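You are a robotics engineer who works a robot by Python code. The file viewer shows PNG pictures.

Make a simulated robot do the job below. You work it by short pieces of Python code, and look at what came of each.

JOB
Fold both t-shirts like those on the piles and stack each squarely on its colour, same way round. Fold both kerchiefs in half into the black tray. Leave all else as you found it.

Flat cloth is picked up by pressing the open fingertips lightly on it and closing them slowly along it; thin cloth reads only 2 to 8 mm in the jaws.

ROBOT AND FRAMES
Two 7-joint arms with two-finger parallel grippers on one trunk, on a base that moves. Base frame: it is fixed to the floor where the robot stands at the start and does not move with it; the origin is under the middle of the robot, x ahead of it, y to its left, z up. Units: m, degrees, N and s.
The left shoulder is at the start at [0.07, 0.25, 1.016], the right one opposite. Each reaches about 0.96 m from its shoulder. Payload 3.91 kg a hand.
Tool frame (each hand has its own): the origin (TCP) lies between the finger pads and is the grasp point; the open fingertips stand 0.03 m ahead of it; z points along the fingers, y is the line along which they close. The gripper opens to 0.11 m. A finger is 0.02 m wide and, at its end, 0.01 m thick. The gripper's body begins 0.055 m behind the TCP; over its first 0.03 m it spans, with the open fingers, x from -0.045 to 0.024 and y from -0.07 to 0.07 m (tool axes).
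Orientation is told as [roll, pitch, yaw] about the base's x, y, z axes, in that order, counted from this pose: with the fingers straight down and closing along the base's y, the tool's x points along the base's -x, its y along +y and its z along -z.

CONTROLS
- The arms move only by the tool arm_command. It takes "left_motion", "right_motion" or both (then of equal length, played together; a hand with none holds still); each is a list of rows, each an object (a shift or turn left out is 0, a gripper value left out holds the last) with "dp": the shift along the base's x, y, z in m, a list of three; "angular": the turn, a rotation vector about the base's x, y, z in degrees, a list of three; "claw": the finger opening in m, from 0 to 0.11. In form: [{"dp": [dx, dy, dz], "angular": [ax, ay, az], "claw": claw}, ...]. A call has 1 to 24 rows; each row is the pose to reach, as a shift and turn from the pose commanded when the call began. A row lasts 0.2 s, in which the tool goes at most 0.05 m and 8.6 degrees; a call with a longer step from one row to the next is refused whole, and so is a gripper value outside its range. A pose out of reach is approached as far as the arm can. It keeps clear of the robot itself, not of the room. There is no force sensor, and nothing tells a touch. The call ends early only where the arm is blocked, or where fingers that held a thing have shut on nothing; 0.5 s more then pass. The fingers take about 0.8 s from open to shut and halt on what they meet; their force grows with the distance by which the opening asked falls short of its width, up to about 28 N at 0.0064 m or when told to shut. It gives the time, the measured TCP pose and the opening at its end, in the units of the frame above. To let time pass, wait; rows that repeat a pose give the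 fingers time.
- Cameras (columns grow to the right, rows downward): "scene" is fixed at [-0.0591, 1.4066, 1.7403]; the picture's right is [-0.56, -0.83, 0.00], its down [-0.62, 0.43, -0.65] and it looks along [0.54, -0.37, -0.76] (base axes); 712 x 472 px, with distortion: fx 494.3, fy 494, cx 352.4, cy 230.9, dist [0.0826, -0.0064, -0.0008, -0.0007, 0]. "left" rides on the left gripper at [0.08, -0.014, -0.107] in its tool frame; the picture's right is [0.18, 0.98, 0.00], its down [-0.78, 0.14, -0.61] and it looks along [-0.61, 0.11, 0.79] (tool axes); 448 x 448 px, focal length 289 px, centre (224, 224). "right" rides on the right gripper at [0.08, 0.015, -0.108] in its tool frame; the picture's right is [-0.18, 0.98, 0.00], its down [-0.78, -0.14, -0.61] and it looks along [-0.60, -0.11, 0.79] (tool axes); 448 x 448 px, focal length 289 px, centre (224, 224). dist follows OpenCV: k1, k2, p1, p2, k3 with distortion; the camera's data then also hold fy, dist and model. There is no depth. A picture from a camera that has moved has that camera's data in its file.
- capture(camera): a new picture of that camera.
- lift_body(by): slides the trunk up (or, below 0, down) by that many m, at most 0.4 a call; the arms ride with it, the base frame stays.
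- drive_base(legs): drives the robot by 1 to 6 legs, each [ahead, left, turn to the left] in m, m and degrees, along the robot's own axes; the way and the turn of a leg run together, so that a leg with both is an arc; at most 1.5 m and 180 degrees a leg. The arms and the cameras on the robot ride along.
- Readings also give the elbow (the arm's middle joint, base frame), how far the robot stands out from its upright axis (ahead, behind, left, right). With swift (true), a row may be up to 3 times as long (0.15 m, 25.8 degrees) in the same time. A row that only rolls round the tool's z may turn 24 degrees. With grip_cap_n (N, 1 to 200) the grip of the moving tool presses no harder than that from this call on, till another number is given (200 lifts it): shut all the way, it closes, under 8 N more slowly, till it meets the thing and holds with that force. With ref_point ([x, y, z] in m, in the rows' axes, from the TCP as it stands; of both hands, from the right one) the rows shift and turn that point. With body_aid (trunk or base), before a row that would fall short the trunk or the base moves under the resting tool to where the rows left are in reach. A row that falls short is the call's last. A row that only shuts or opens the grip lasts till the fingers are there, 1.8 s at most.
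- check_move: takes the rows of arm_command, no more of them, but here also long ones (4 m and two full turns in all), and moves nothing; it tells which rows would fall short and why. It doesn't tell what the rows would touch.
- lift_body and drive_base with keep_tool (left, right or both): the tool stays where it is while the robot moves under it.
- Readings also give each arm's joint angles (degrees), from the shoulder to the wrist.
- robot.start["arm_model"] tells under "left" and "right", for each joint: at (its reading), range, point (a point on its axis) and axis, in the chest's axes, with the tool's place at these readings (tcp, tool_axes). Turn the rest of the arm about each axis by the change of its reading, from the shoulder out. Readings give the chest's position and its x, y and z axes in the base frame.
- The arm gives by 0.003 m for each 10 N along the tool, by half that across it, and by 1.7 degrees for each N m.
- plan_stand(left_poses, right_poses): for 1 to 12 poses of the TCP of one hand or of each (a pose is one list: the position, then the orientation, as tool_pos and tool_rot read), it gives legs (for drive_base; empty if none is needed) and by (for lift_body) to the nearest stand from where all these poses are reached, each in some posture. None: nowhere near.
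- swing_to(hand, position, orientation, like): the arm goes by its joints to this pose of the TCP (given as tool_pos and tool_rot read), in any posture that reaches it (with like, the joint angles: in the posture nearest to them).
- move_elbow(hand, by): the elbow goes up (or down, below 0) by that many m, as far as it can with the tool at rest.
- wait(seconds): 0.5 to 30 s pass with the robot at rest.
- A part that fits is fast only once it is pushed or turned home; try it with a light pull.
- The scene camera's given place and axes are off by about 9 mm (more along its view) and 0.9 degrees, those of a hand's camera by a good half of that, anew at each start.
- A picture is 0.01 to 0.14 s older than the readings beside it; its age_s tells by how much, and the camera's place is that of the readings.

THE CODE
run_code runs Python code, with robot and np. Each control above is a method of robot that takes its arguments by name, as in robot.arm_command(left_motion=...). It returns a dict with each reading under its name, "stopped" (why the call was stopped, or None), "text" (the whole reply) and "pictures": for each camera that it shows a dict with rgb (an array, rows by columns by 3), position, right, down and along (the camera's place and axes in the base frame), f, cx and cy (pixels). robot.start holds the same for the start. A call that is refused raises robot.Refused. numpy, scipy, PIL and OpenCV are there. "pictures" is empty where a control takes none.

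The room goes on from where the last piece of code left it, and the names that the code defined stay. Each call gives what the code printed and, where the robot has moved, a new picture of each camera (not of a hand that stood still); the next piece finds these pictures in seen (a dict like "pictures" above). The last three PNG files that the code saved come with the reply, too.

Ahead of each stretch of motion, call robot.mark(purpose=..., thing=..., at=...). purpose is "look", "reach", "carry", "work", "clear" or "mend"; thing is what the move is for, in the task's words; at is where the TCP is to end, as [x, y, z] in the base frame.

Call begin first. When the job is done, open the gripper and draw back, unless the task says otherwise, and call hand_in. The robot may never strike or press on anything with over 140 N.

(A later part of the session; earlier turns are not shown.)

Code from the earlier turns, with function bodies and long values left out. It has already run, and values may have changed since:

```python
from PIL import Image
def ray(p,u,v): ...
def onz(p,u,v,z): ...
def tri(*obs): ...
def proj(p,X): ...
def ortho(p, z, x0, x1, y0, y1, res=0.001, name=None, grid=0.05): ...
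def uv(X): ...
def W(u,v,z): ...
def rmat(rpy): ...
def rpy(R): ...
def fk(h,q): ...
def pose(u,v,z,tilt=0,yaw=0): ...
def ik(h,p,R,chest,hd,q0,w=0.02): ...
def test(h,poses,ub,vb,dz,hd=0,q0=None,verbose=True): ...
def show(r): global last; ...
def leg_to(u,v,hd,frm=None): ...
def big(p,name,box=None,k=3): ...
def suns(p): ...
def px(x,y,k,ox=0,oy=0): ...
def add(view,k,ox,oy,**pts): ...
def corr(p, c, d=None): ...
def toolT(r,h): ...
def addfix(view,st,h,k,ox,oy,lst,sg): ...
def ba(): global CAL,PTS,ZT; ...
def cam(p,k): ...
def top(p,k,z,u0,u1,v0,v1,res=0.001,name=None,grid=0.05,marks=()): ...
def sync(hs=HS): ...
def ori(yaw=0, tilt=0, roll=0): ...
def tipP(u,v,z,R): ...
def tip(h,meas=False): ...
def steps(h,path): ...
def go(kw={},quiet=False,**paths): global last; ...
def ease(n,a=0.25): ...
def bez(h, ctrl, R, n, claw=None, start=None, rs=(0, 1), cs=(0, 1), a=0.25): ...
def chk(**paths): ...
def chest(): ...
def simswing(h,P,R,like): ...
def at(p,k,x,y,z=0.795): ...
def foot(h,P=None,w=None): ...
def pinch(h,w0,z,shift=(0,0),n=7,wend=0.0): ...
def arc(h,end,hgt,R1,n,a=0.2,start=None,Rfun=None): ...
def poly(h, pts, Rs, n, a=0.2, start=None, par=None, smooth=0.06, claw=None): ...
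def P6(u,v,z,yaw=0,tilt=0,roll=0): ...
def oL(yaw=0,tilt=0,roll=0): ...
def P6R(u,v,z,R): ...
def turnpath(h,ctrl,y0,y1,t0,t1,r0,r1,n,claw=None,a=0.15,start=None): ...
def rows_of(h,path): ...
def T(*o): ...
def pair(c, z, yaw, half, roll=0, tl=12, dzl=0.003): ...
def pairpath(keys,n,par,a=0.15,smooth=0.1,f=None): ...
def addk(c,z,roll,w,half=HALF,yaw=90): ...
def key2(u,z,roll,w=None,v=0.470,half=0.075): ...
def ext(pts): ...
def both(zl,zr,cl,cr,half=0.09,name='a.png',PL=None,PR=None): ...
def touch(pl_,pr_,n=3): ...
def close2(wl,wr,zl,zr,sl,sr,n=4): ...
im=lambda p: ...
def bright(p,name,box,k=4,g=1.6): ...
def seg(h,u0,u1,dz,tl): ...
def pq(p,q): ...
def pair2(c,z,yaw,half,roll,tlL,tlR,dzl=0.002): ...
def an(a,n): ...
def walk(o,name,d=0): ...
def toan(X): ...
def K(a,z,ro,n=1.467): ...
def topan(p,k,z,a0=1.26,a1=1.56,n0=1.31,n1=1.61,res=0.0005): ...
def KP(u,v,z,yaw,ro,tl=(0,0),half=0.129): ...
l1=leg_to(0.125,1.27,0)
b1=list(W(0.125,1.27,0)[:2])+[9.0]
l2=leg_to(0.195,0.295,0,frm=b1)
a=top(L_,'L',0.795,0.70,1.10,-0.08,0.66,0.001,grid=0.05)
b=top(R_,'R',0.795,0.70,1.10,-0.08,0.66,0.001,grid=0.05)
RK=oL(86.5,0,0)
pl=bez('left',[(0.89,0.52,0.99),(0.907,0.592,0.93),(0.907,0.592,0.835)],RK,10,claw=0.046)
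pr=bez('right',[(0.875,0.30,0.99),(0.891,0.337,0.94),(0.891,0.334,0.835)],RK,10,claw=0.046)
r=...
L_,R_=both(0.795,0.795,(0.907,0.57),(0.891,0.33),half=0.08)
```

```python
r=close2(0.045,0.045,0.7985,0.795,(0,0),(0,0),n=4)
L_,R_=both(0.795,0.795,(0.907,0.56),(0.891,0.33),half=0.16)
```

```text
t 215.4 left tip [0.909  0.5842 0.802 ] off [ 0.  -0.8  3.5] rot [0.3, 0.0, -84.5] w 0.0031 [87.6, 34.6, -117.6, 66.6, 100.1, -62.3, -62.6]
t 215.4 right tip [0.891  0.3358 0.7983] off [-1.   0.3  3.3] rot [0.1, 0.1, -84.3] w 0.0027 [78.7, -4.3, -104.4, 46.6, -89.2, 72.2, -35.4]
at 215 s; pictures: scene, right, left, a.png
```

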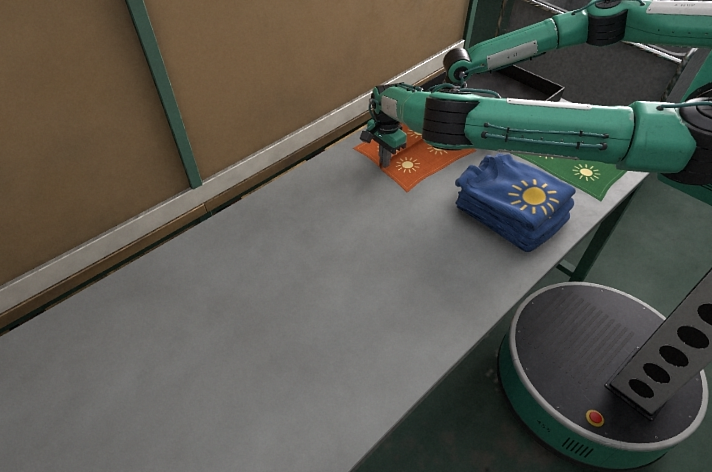

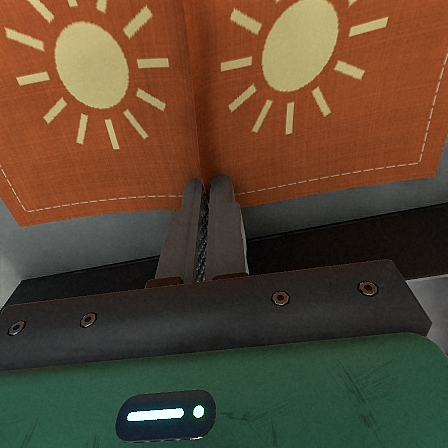

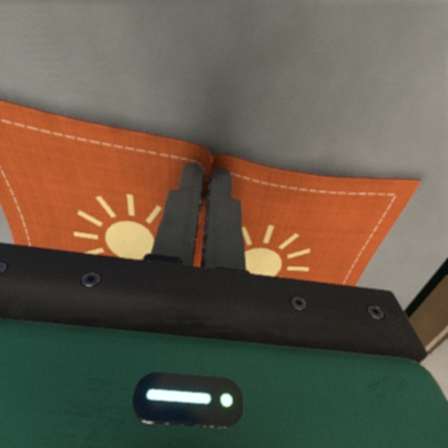

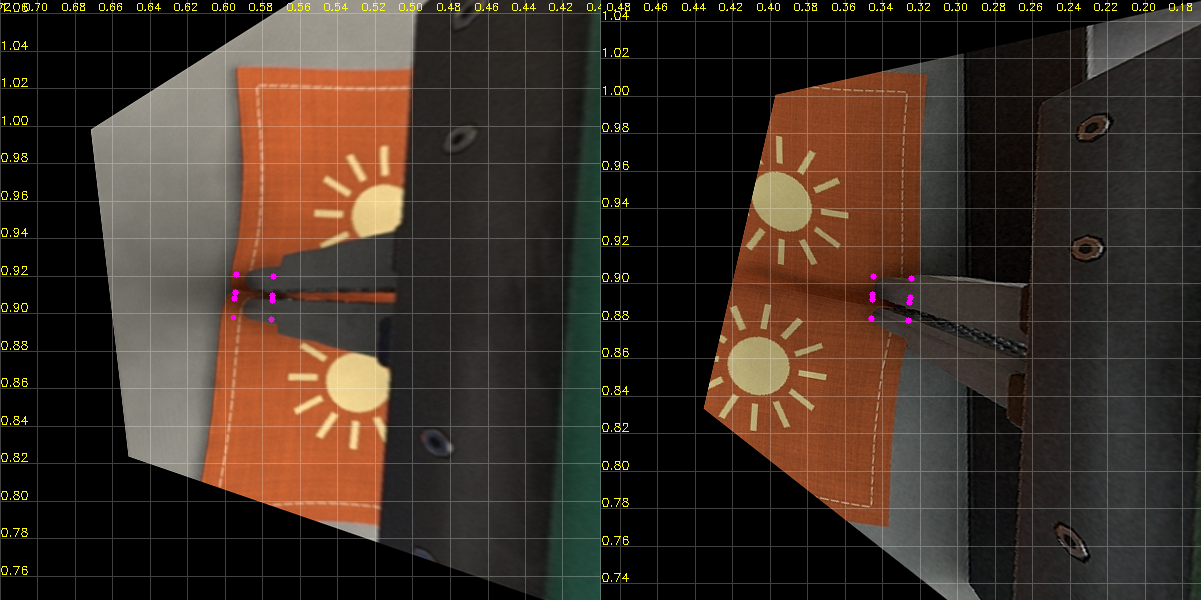

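```python
tl_,tr_=tip('left'),tip('right');c0=(tl_[:2]+tr_[:2])/2;d=tl_[:2]-tr_[:2];hf=np.linalg.norm(d)/2;y0=np.degrees(np.arctan2(d[1],d[0]));print(c0,hf,y0)
def pair3(c,z,yaw,half,roll,tlL,tlR): return pair2(c,z,yaw,half,roll,tlL,tlR,dzl=0.0035)
keys=[(c0[0],c0[1],0.795,y0,hf,0,0,0),(c0[0],c0[1],0.975,y0,hf+0.001,0,0,0),(0.93,0.34,1.005,88,hf+0.001,-8,0,0),(1.0,0.1185,0.99,90,hf+0.001,-22,0,0)]
pl,pr=pairpath(keys,20,[0,0.36,0.59,1],a=0.22,smooth=0.08,f=pair3)
if chk(left=pl,right=pr):
    robot.mark(purpose='carry',thing='orange kerchief (hanging folded, to the black tray)',at=list(W(1.0,0.1185,1.02)))
    r=go(left=pl,right=pr)
L_=robot.capture(camera='left')['pictures']['left'];R_=robot.capture(camera='right')['pictures']['right'];S=robot.capture(camera='scene')['pictures']['scene']
big(S,'a.png',(380,0,620,160),5)
```

```text
[0.9005  0.46025] 0.12503924383968418 86.10210376326114
left 20 max step [0.036 2.276]
right 20 max step [0.036 2.276]
   every row is in reach
t 220.6 left tip [0.9998 0.2447 0.9936] off [-0.2  0.2  0.1] rot [22.1, 0.0, -81.0] w 0.0031 [100.3, 1.0, -114.4, 55.0, 93.9, -63.2, -33.4]
t 220.6 right tip [ 0.9997 -0.0082  0.9905] off [-0.3 -0.7  0.5] rot [22.0, 0.2, -81.1] w 0.0027 [95.4, 35.6, -102.3, 70.8, -96.1, 64.6, -52.6]
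at 221 s; pictures: scene, right, left, a.png
```

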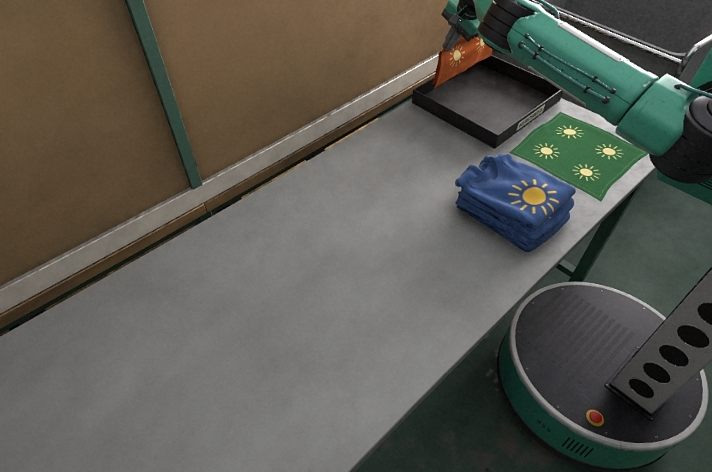

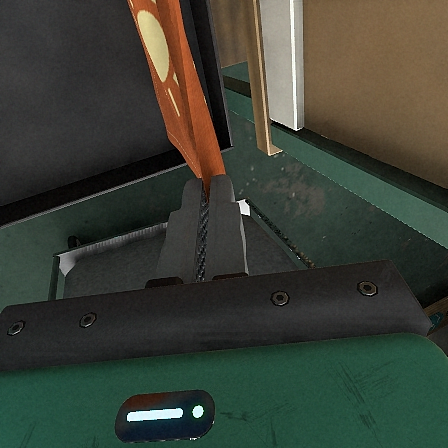

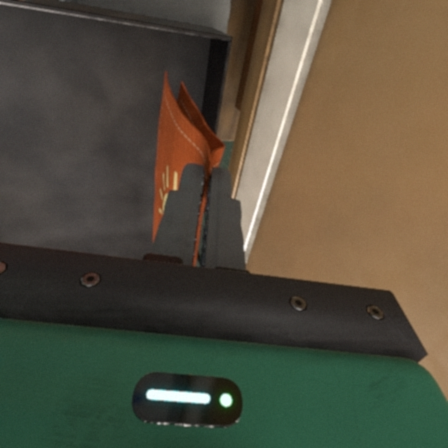

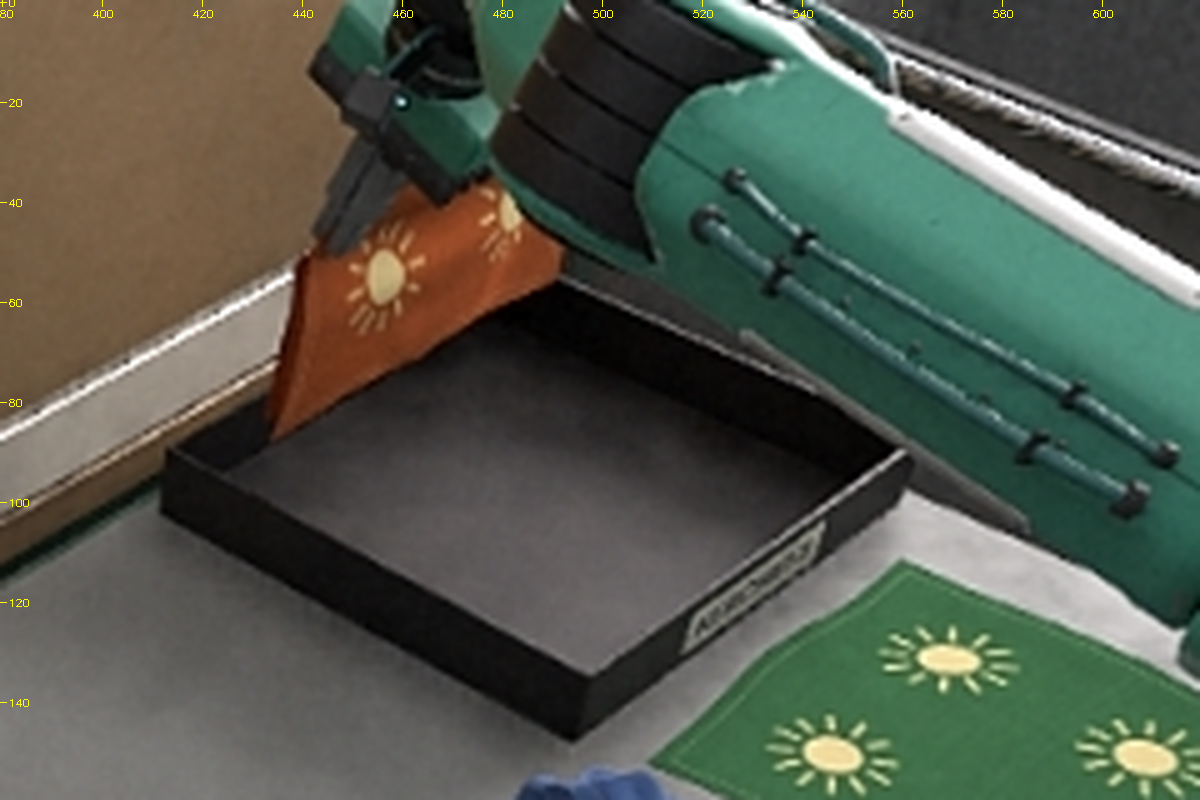

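```python
X,res=T((L_,'L',165,68),(S,'S',434,87.6));print(X,res)
print(at(L_,'L',182,81,X[2]),at(L_,'L',153,241,X[2]),at(R_,'R',167,140,X[2]),at(S,'S',492,55,X[2]))
print('far wall rim',at(L_,'L',231,38,0.84),at(R_,'R',231,147,0.84),'floor',at(L_,'L',208,60,0.799),at(R_,'R',205,100,0.799))
big(L_,'a.png',(120,20,280,260),4);big(R_,'b.png',(100,0,280,220),4)
```

```text
[1.0075 0.2701 0.8652] [0.0002, 0.0002]
[1.0221 0.2616 0.8652] [1.0029 0.0831 0.8652] [ 1.0005 -0.0166  0.8652] [ 1.0015 -0.0175  0.8652]
far wall rim [1.0715 0.2947 0.84  ] [ 1.0689 -0.0535  0.84  ] floor [1.0684 0.268  0.799 ] [ 1.0623 -0.0095  0.799 ]
at 221 s; pictures: a.png, b.png
```

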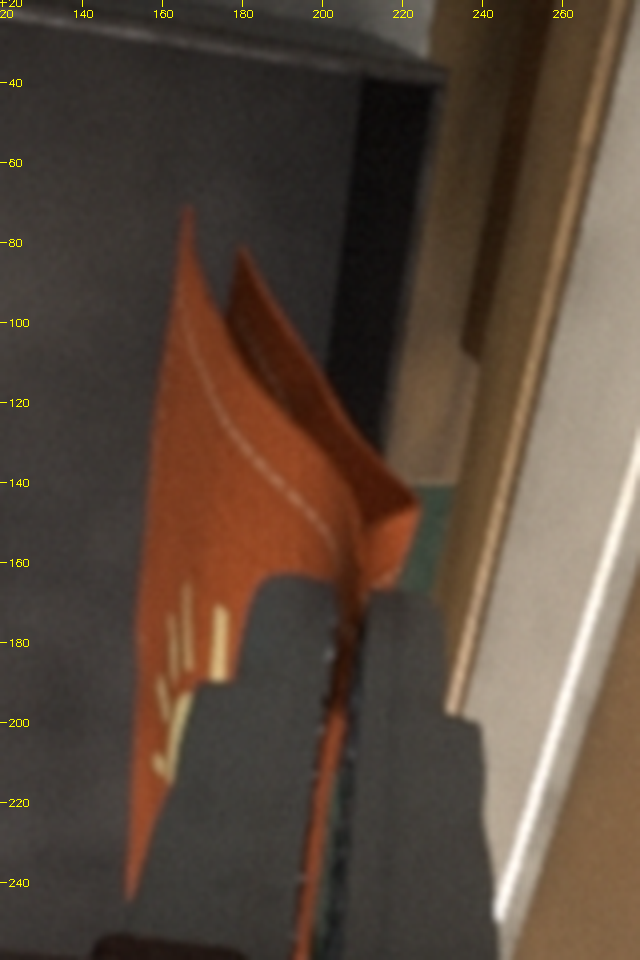

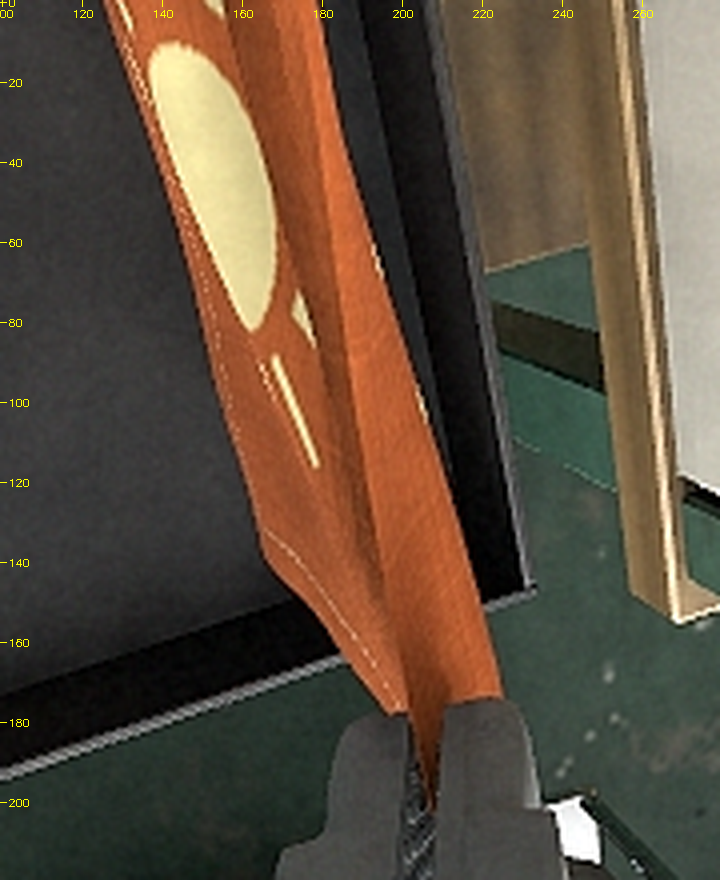

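```python
h1=hf+0.001;vc=0.1145
def KK(u,z,ro): return (u,vc,z,90,h1,ro,0,0)
keys=[(1.0,0.1185,0.99,90,h1,-22,0,0),KK(1.033,0.958,-22),KK(1.044,0.921,-22),KK(1.012,0.907,-22),KK(0.982,0.884,-24),KK(0.952,0.85,-26),KK(0.928,0.816,-28)]
pl,pr=pairpath(keys,18,[0,0.18,0.38,0.53,0.68,0.84,1],a=0.12,smooth=0.03,f=pair3)
if chk(left=pl,right=pr):
    robot.mark(purpose='carry',thing='orange kerchief (lay it folded in the black tray)',at=list(W(0.914,vc,0.842)))
    r=go(left=pl,right=pr)
L_,R_=both(0.802,0.802,(0.98,0.2),(0.98,0.02),half=0.12)
S=robot.capture(camera='scene')['pictures']['scene'];big(S,'b.png',(380,0,620,160),5)
```

```text
left 18 max step [0.018 0.842]
right 18 max step [0.018 0.842]
   every row is in reach
t 226.1 left tip [0.9276 0.2408 0.8195] off [-0.4  0.3  0. ] rot [27.9, 0.1, -81.1] w 0.0031 [90.8, 2.4, -123.9, 70.8, 69.7, -51.0, -5.1]
t 226.1 right tip [ 0.9276 -0.0116  0.8161] off [-0.4 -0.1  0.1] rot [27.8, 0.1, -81.1] w 0.0027 [82.1, 42.2, -107.9, 85.1, -120.1, 48.4, -31.8]
at 226 s; pictures: scene, right, left, a.png, b.png
```

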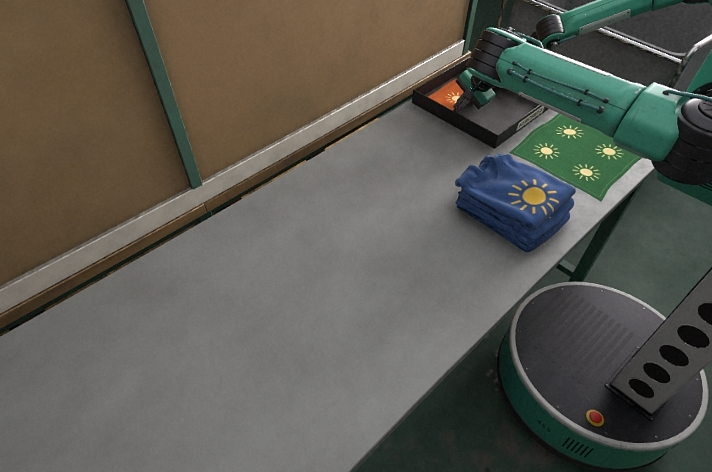

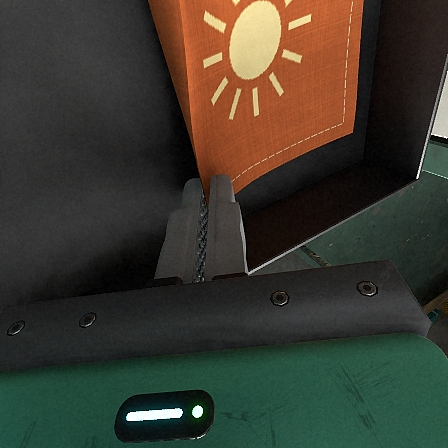

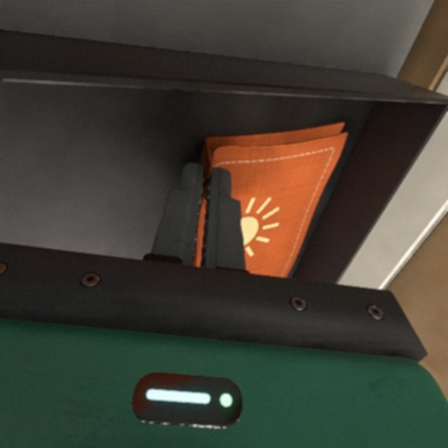

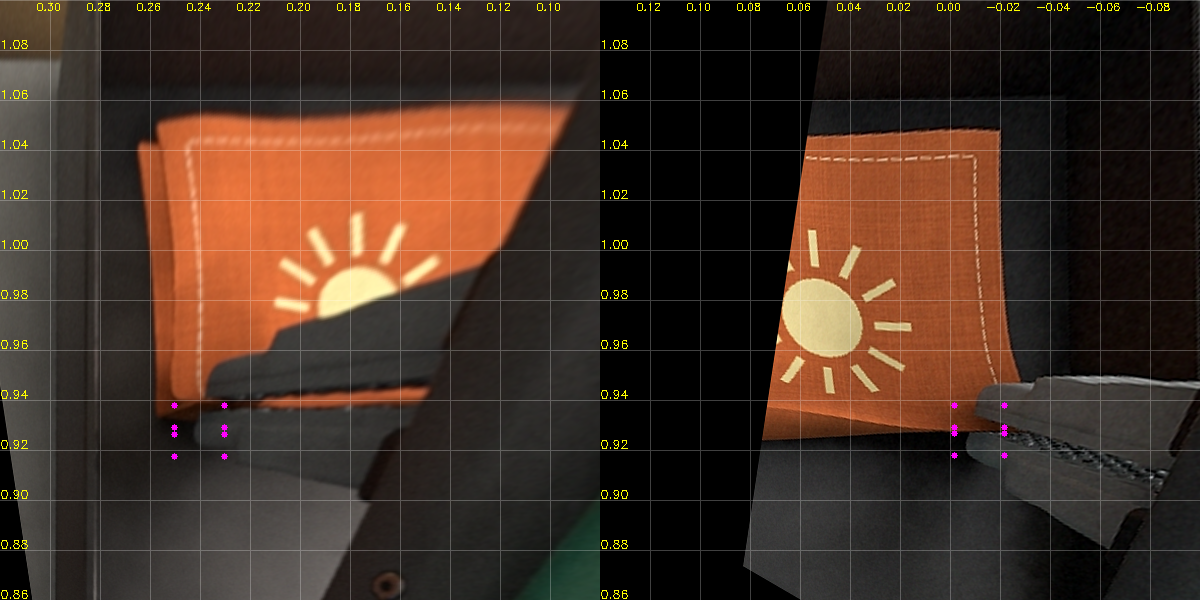

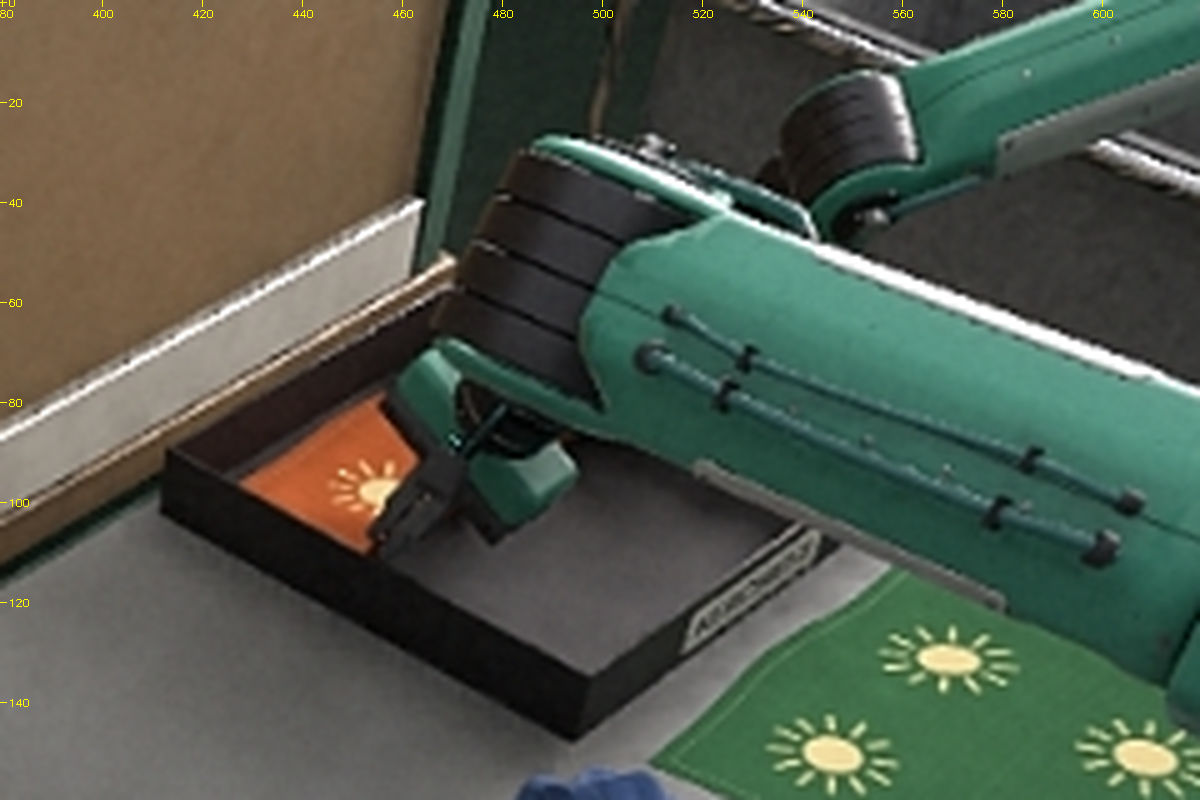

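```python
rel=[KK(0.927,0.817,-28)+(0.016,),KK(0.924,0.822,-28)+(0.03,),KK(0.918,0.833,-28)+(0.04,),KK(0.908,0.853,-26)+(0.045,)]
pl=[pair3(k[:2],*k[2:8])[0]+(k[8],) for k in rel];pr=[pair3(k[:2],*k[2:8])[1]+(k[8],) for k in rel]
RGl=oL(91,4,0);RGr=oL(91,0,0)
ql=bez('left',[(0.87,0.24,0.93),(0.60,0.258,0.97),(0.560,0.259,0.90),(0.560,0.259,0.838)],RGl,13,start=pl[-1][:2],claw=0.045,rs=(0,0.8),a=0.2)
qr=bez('right',[(0.87,-0.01,0.93),(0.60,0.002,0.97),(0.567,0.002,0.90),(0.567,0.002,0.835)],RGr,13,start=pr[-1][:2],claw=0.045,rs=(0,0.8),a=0.2)
print([tuple(uv(P[0]+0.03*P[1][:,2]).round(3)) for P in qr])
if chk(left=pl+ql,right=pr+qr):
    robot.mark(purpose='clear',thing='orange kerchief',at=list(W(0.895,vc,0.88)))
    r=go(left=pl,right=pr)
    robot.mark(purpose='reach',thing='green kerchief',at=list(W(0.564,0.13,0.83)))
    r=go(left=ql,right=qr)
L_,R_=both(0.795,0.795,(0.56,0.23),(0.567,0.02),half=0.16)
S=robot.capture(camera='scene')['pictures']['scene'];big(S,'b.png',(380,0,620,160),5)
```

```text
[(np.float64(0.904), np.float64(-0.011), np.float64(0.86)), (np.float64(0.888), np.float64(-0.011), np.float64(0.876)), (np.float64(0.857), np.float64(-0.009), np.float64(0.895)), (np.float64(0.82), np.float64(-0.008), np.float64(0.909)), (np.float64(0.781), np.float64(-0.006), np.float64(0.919)), (np.float64(0.742), np.float64(-0.004), np.float64(0.926)), (np.float64(0.702), np.float64(-0.003), np.float64(0.928)), (np.float64(0.663), np.float64(-0.001), np.float64(0.925)), (np.float64(0.624), np.float64(0.0), np.float64(0.916)), (np.float64(0.59), np.float64(0.001), np.float64(0.896)), (np.float64(0.571), np.float64(0.002), np.float64(0.865)), (np.float64(0.567), np.float64(0.002), np.float64(0.843)), (np.float64(0.567), np.float64(0.002), np.float64(0.835))]
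left 17 max step [0.039 3.168]
right 17 max step [0.039 3.127]
   every row is in reach
t 227.5 left tip [0.9074 0.2408 0.8565] off [-0.6  0.3  0. ] rot [26.2, 0.0, -81.1] w 0.0449 [94.4, 4.7, -121.6, 77.1, 72.0, -54.6, -4.7]
t 227.5 right tip [ 0.9082 -0.0121  0.8524] off [ 0.2 -0.6 -0.6] rot [26.1, 0.0, -81.1] w 0.0449 [85.9, 45.0, -108.0, 90.9, -117.3, 52.7, -31.9]
t 230.7 left tip [0.5593 0.2593 0.8385] off [-0.7  0.3  0.5] rot [0.0, 4.0, -80.0] w 0.0449 [95.8, 5.9, -121.0, 118.0, 81.9, -64.2, 24.1]
t 230.7 right tip [0.5664 0.0019 0.8349] off [-0.6 -0.1 -0.1] rot [0.1, -0.1, -80.1] w 0.0449 [85.6, 63.2, -116.3, 133.7, -113.7, 70.2, -16.5]
at 231 s; pictures: scene, right, left, a.png, b.png
```

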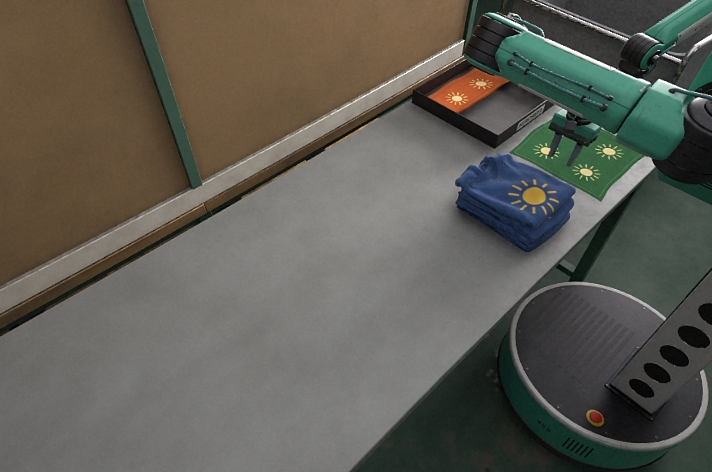

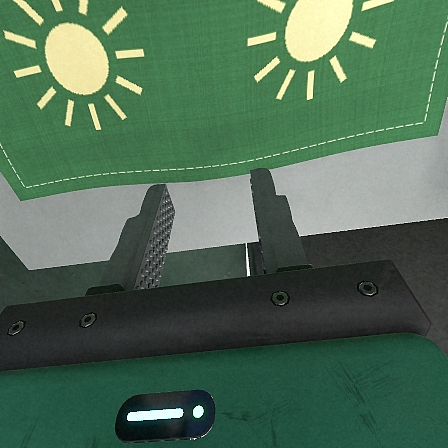

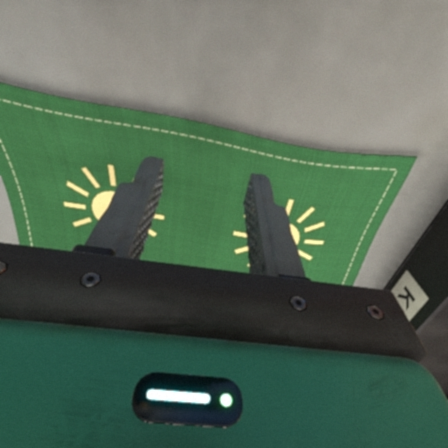

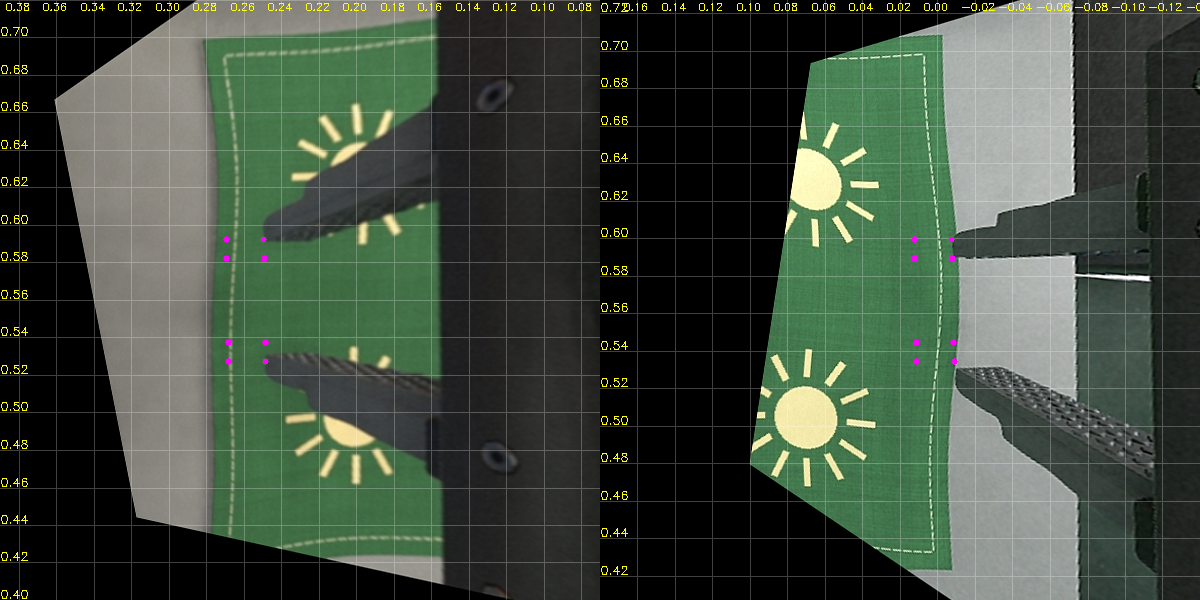

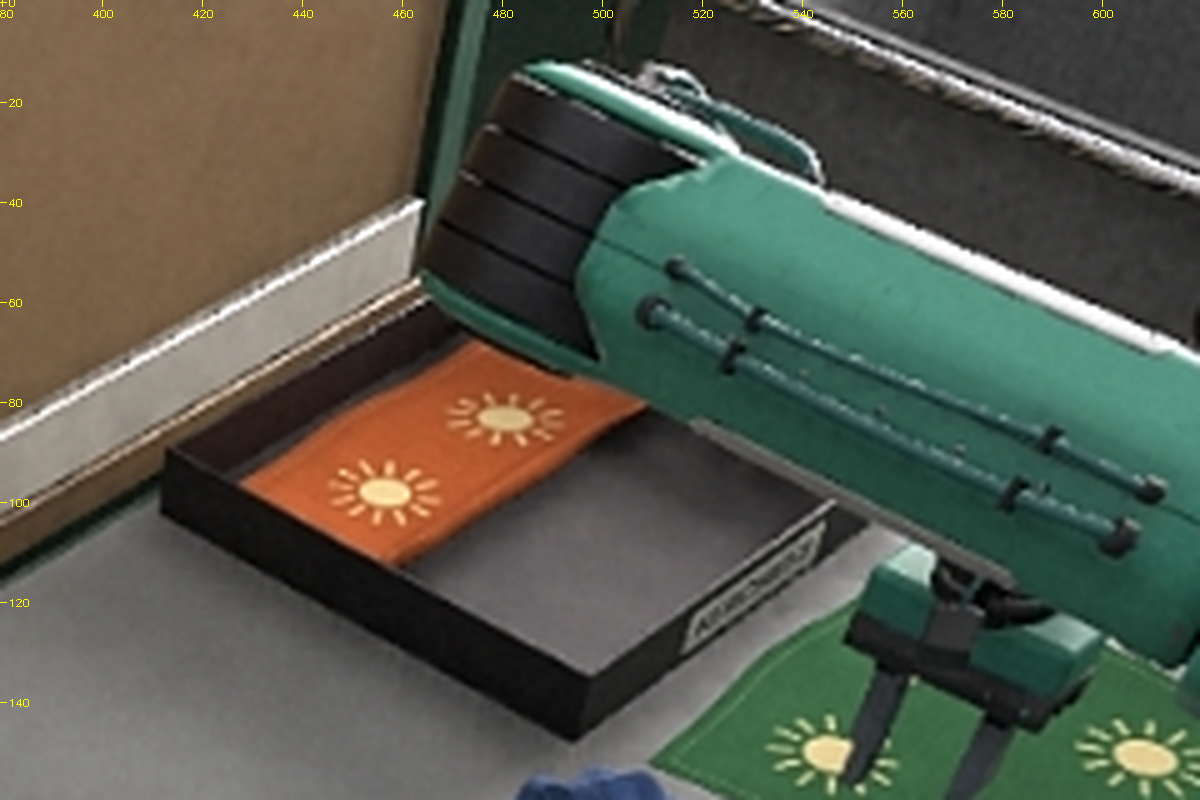

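```python
print(touch((0.556,0.261,0.7985),(0.5635,0.002,0.795),n=3))
L_,R_=both(0.795,0.795,(0.56,0.25),(0.565,0.0),half=0.08)
```

```text
t 231.7 left tip [0.5554 0.2611 0.8014] off [-0.6  0.1  2.9] rot [0.1, 3.9, -80.0] w 0.0449 [92.2, 4.7, -124.4, 115.8, 77.4, -62.0, 25.5]
t 231.7 right tip [0.5633 0.0017 0.7995] off [-0.2 -0.3  4.5] rot [0.2, -0.2, -80.0] w 0.0449 [81.0, 61.6, -117.6, 130.9, -118.6, 67.2, -15.5]
(np.float64(0.8014), np.float64(0.7995))
at 232 s; pictures: scene, right, left, a.png
```

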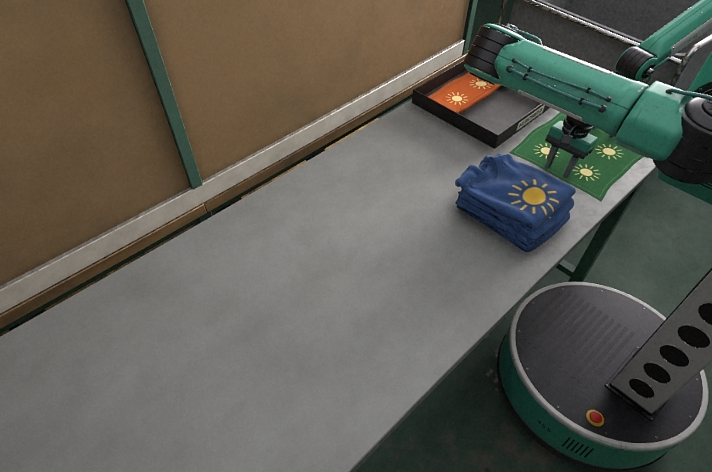

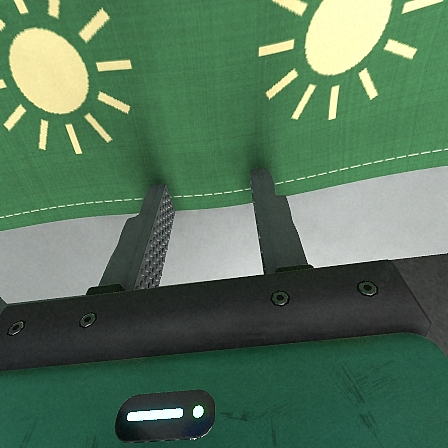

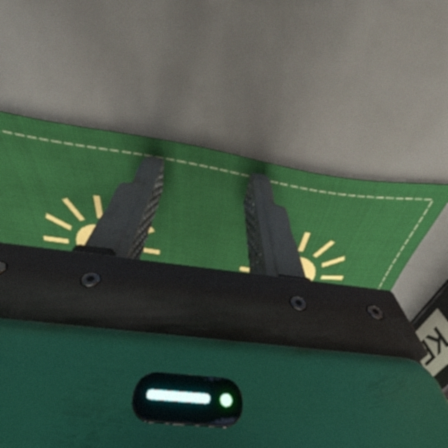

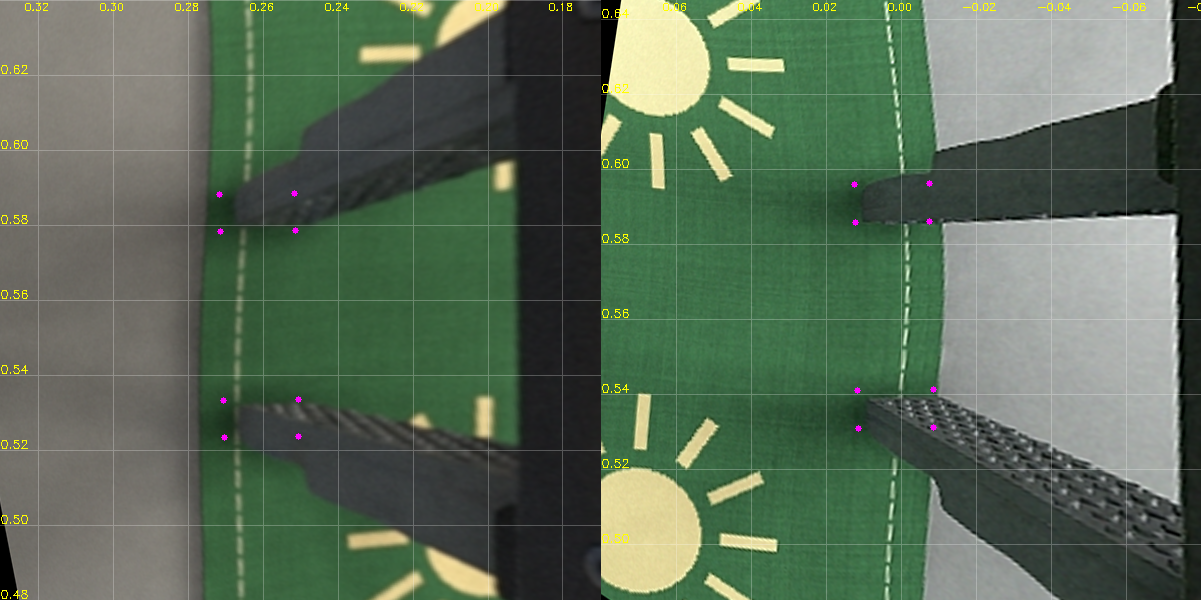

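```python
r=close2(0.045,0.045,0.798,0.796,(0,0),(0,0),n=3)
L_,R_=both(0.795,0.795,(0.556,0.23),(0.563,0.02),half=0.16)
```

```text
t 238.1 left tip [0.5554 0.2605 0.8013] off [-0.6 -0.5  3.3] rot [0.2, 3.8, -80.1] w 0.0037 [92.3, 4.7, -124.3, 115.9, 77.3, -62.2, 25.6]
t 238.1 right tip [0.5635 0.0019 0.7995] off [ 0.  -0.1  3.5] rot [0.1, 0.1, -79.9] w 0.0041 [81.0, 61.7, -117.5, 130.9, -118.4, 67.0, -15.8]
at 238 s; pictures: scene, right, left, a.png
```

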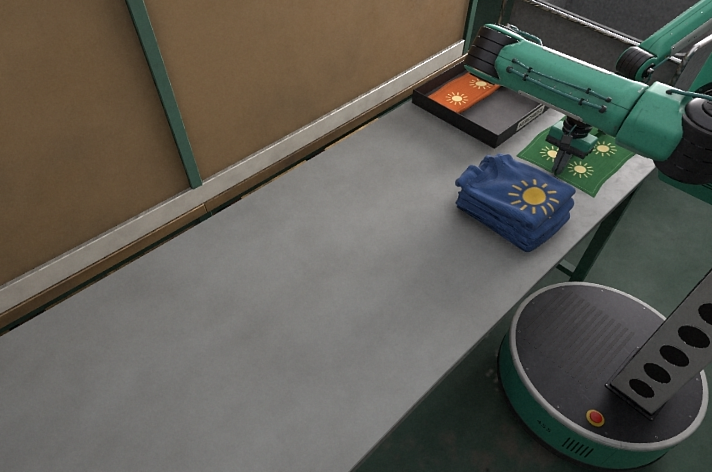

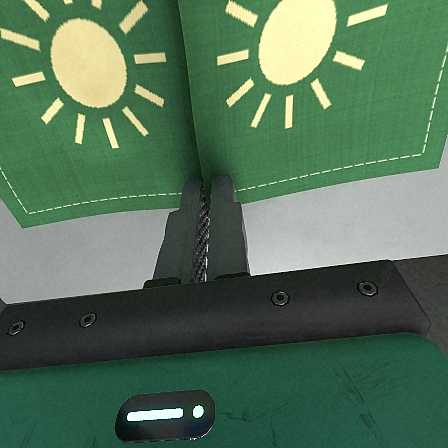

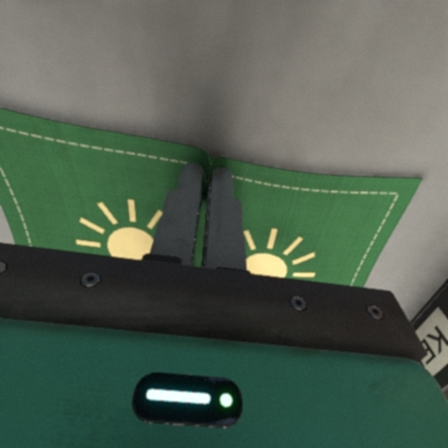

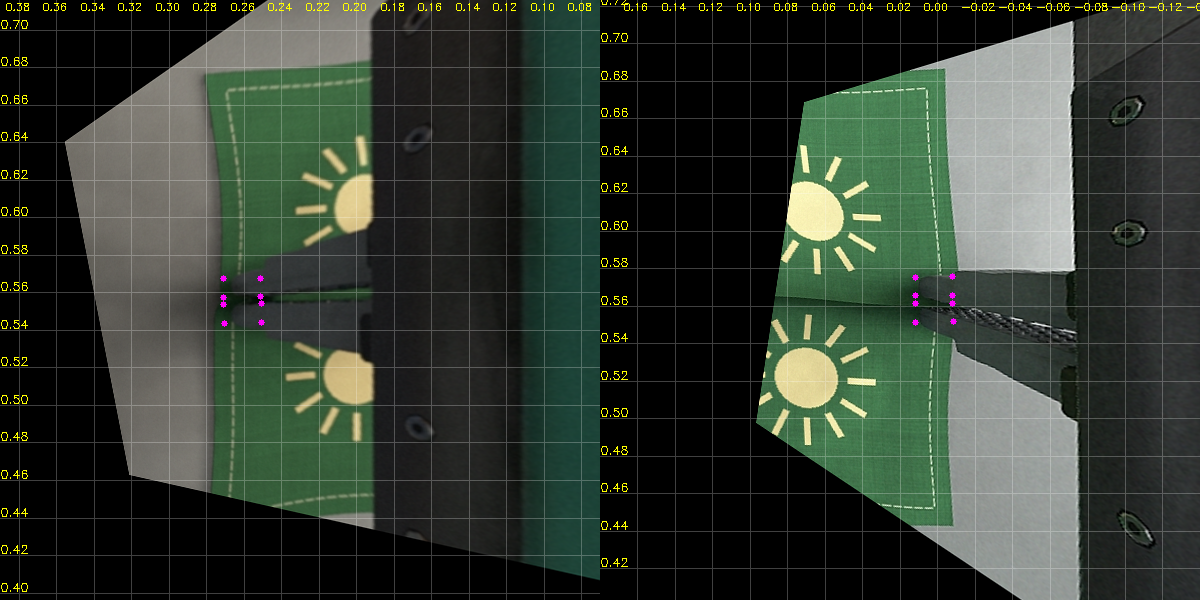

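```python
tl_,tr_=tip('left'),tip('right');c0=(tl_[:2]+tr_[:2])/2;d=tl_[:2]-tr_[:2];hf=np.linalg.norm(d)/2;y0=np.degrees(np.arctan2(d[1],d[0]));print(c0,hf,y0)
h1=hf+0.001;vc=0.117
keys=[(c0[0],c0[1],0.796,y0,hf,0,4,0),(c0[0]+0.003,c0[1],0.955,y0,h1,0,3,0),(0.65,0.125,1.005,91,h1,3,1,0),(0.785,vc,0.99,90,h1,10,0,0)]
pl,pr=pairpath(keys,16,[0,0.42,0.66,1],a=0.22,smooth=0.08,f=pair3)
fin=pair3((0.885,vc),0.816,90,h1,14,0,0)
chk(left=pl+[fin[0]],right=pr+[fin[1]])
if chk(left=pl,right=pr):
    robot.mark(purpose='carry',thing='green kerchief (hanging folded, to the black tray)',at=list(W(0.79,vc,1.02)))
    r=go(left=pl,right=pr)
L_=robot.capture(camera='left')['pictures']['left'];R_=robot.capture(camera='right')['pictures']['right'];S=robot.capture(camera='scene')['pictures']['scene']
big(L_,'a.png',(100,0,448,260),3)
a=top(L_,'L',0.803,0.70,1.10,-0.08,0.32,0.0007,grid=0.02);b=top(R_,'R',0.803,0.70,1.10,-0.08,0.32,0.0007,grid=0.02)
Image.fromarray(np.hstack([a,b])).save('c.png')
```

```text
[0.55975 0.1315 ] 0.12955428398937643 91.65868067549353
left 17 max step [0.202 4.   ]
right 17 max step [0.202 4.   ]
   every row is in reach
left 16 max step [0.035 1.68 ]
right 16 max step [0.034 1.666]
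   every row is in reach
t 241.6 left tip [0.7846 0.2469 0.9953] off [-0.4 -0.7  1.8] rot [-9.9, -0.4, -80.9] w 0.0024 [100.3, 10.9, -105.0, 80.2, 111.5, -82.5, -23.7]
t 241.6 right tip [ 0.7852 -0.0124  0.9913] off [0.2 1.2 1.3] rot [-9.9, 0.5, -81.0] w 0.0027 [99.5, 47.0, -104.1, 93.4, -76.8, 89.2, -46.2]
at 242 s; pictures: scene, right, left, a.png, c.png
```

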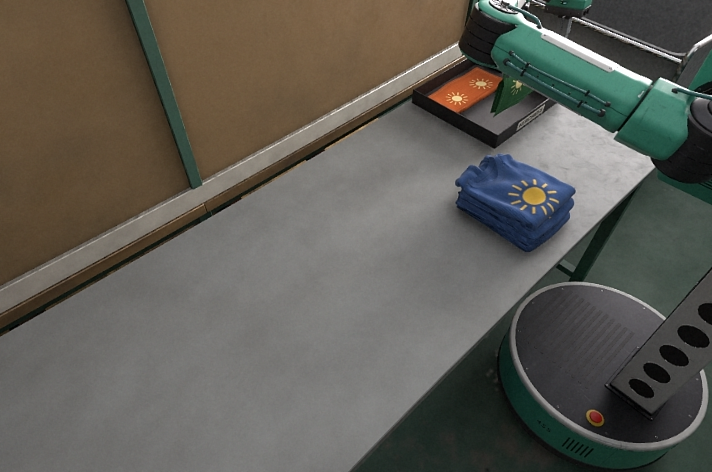

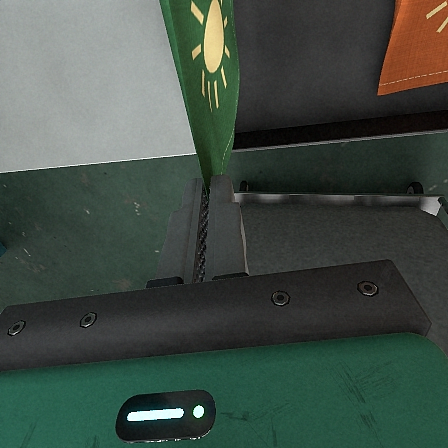

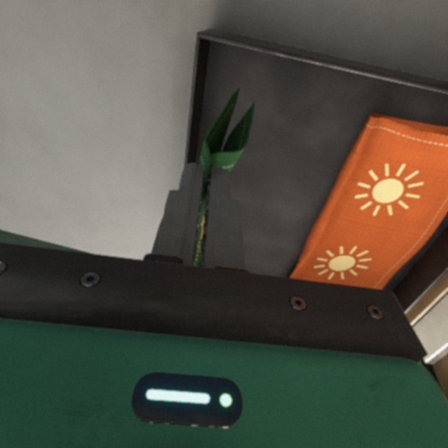

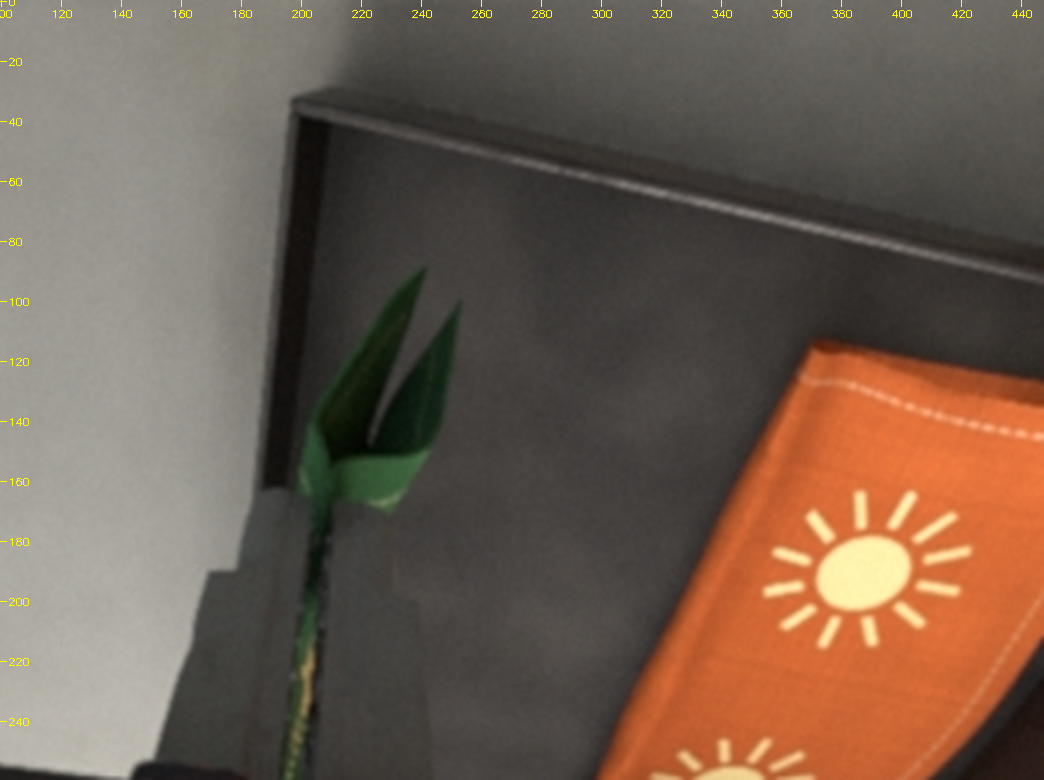

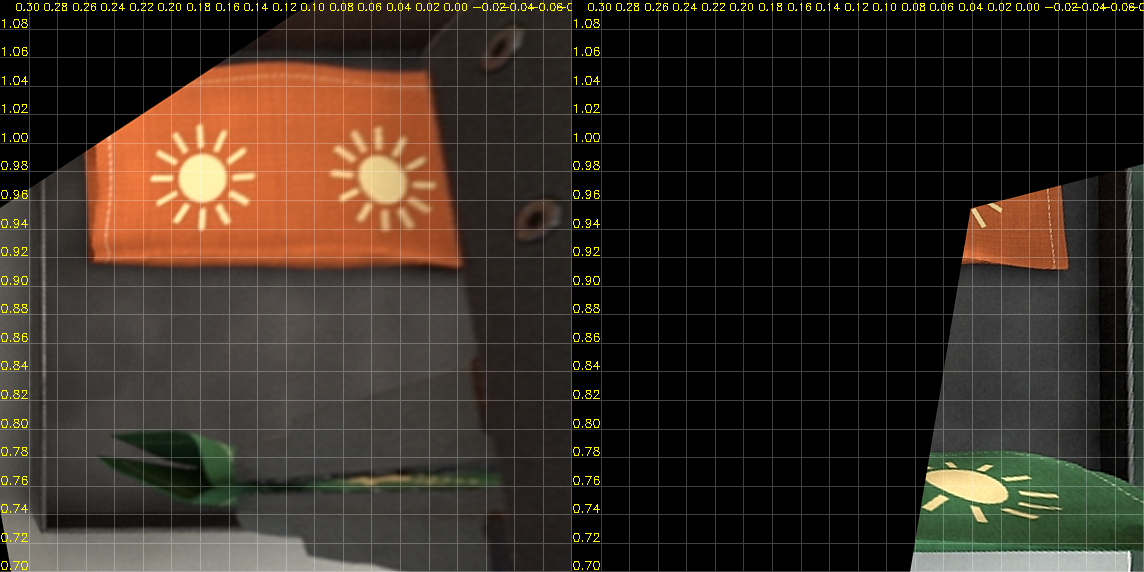

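```python
print(at(L_,'L',241,88,0.868),at(L_,'L',254,99,0.868))
h2=h1-0.002
def KK(u,z,ro): return (u,vc,z,90,h2,ro,0,0)
keys=[(0.785,vc,0.99,90,h1,10,0,0),KK(0.771,0.958,12),KK(0.764,0.921,14),KK(0.797,0.907,14),KK(0.828,0.884,14),KK(0.859,0.85,14),KK(0.883,0.815,14)]
pl,pr=pairpath(keys,18,[0,0.16,0.35,0.51,0.67,0.84,1],a=0.12,smooth=0.03,f=pair3)
if chk(left=pl,right=pr):
    robot.mark(purpose='carry',thing='green kerchief (lay it folded in the black tray)',at=list(W(0.89,vc,0.844)))
    r=go(left=pl,right=pr)
L_,R_=both(0.802,0.802,(0.83,0.2),(0.83,0.02),half=0.12)
S=robot.capture(camera='scene')['pictures']['scene'];big(S,'b.png',(380,0,620,160),5)
```

```text
[0.785  0.2669 0.868 ] [0.7978 0.2608 0.868 ]
left 18 max step [0.017 0.784]
right 18 max step [0.017 0.784]
   every row is in reach
t 246.3 left tip [0.8828 0.2453 0.8186] off [-0.2 -0.3  0.1] rot [-14.0, -0.1, -81.1] w 0.0024 [81.2, -4.1, -108.1, 38.2, 107.8, -82.4, -48.9]
t 246.3 right tip [ 0.8829 -0.0113  0.8153] off [-0.1  0.3  0.3] rot [-13.8, 0.1, -80.9] w 0.0027 [82.4, 29.1, -106.2, 57.7, -78.5, 81.7, -63.9]
at 246 s; pictures: scene, right, left, a.png, b.png
```

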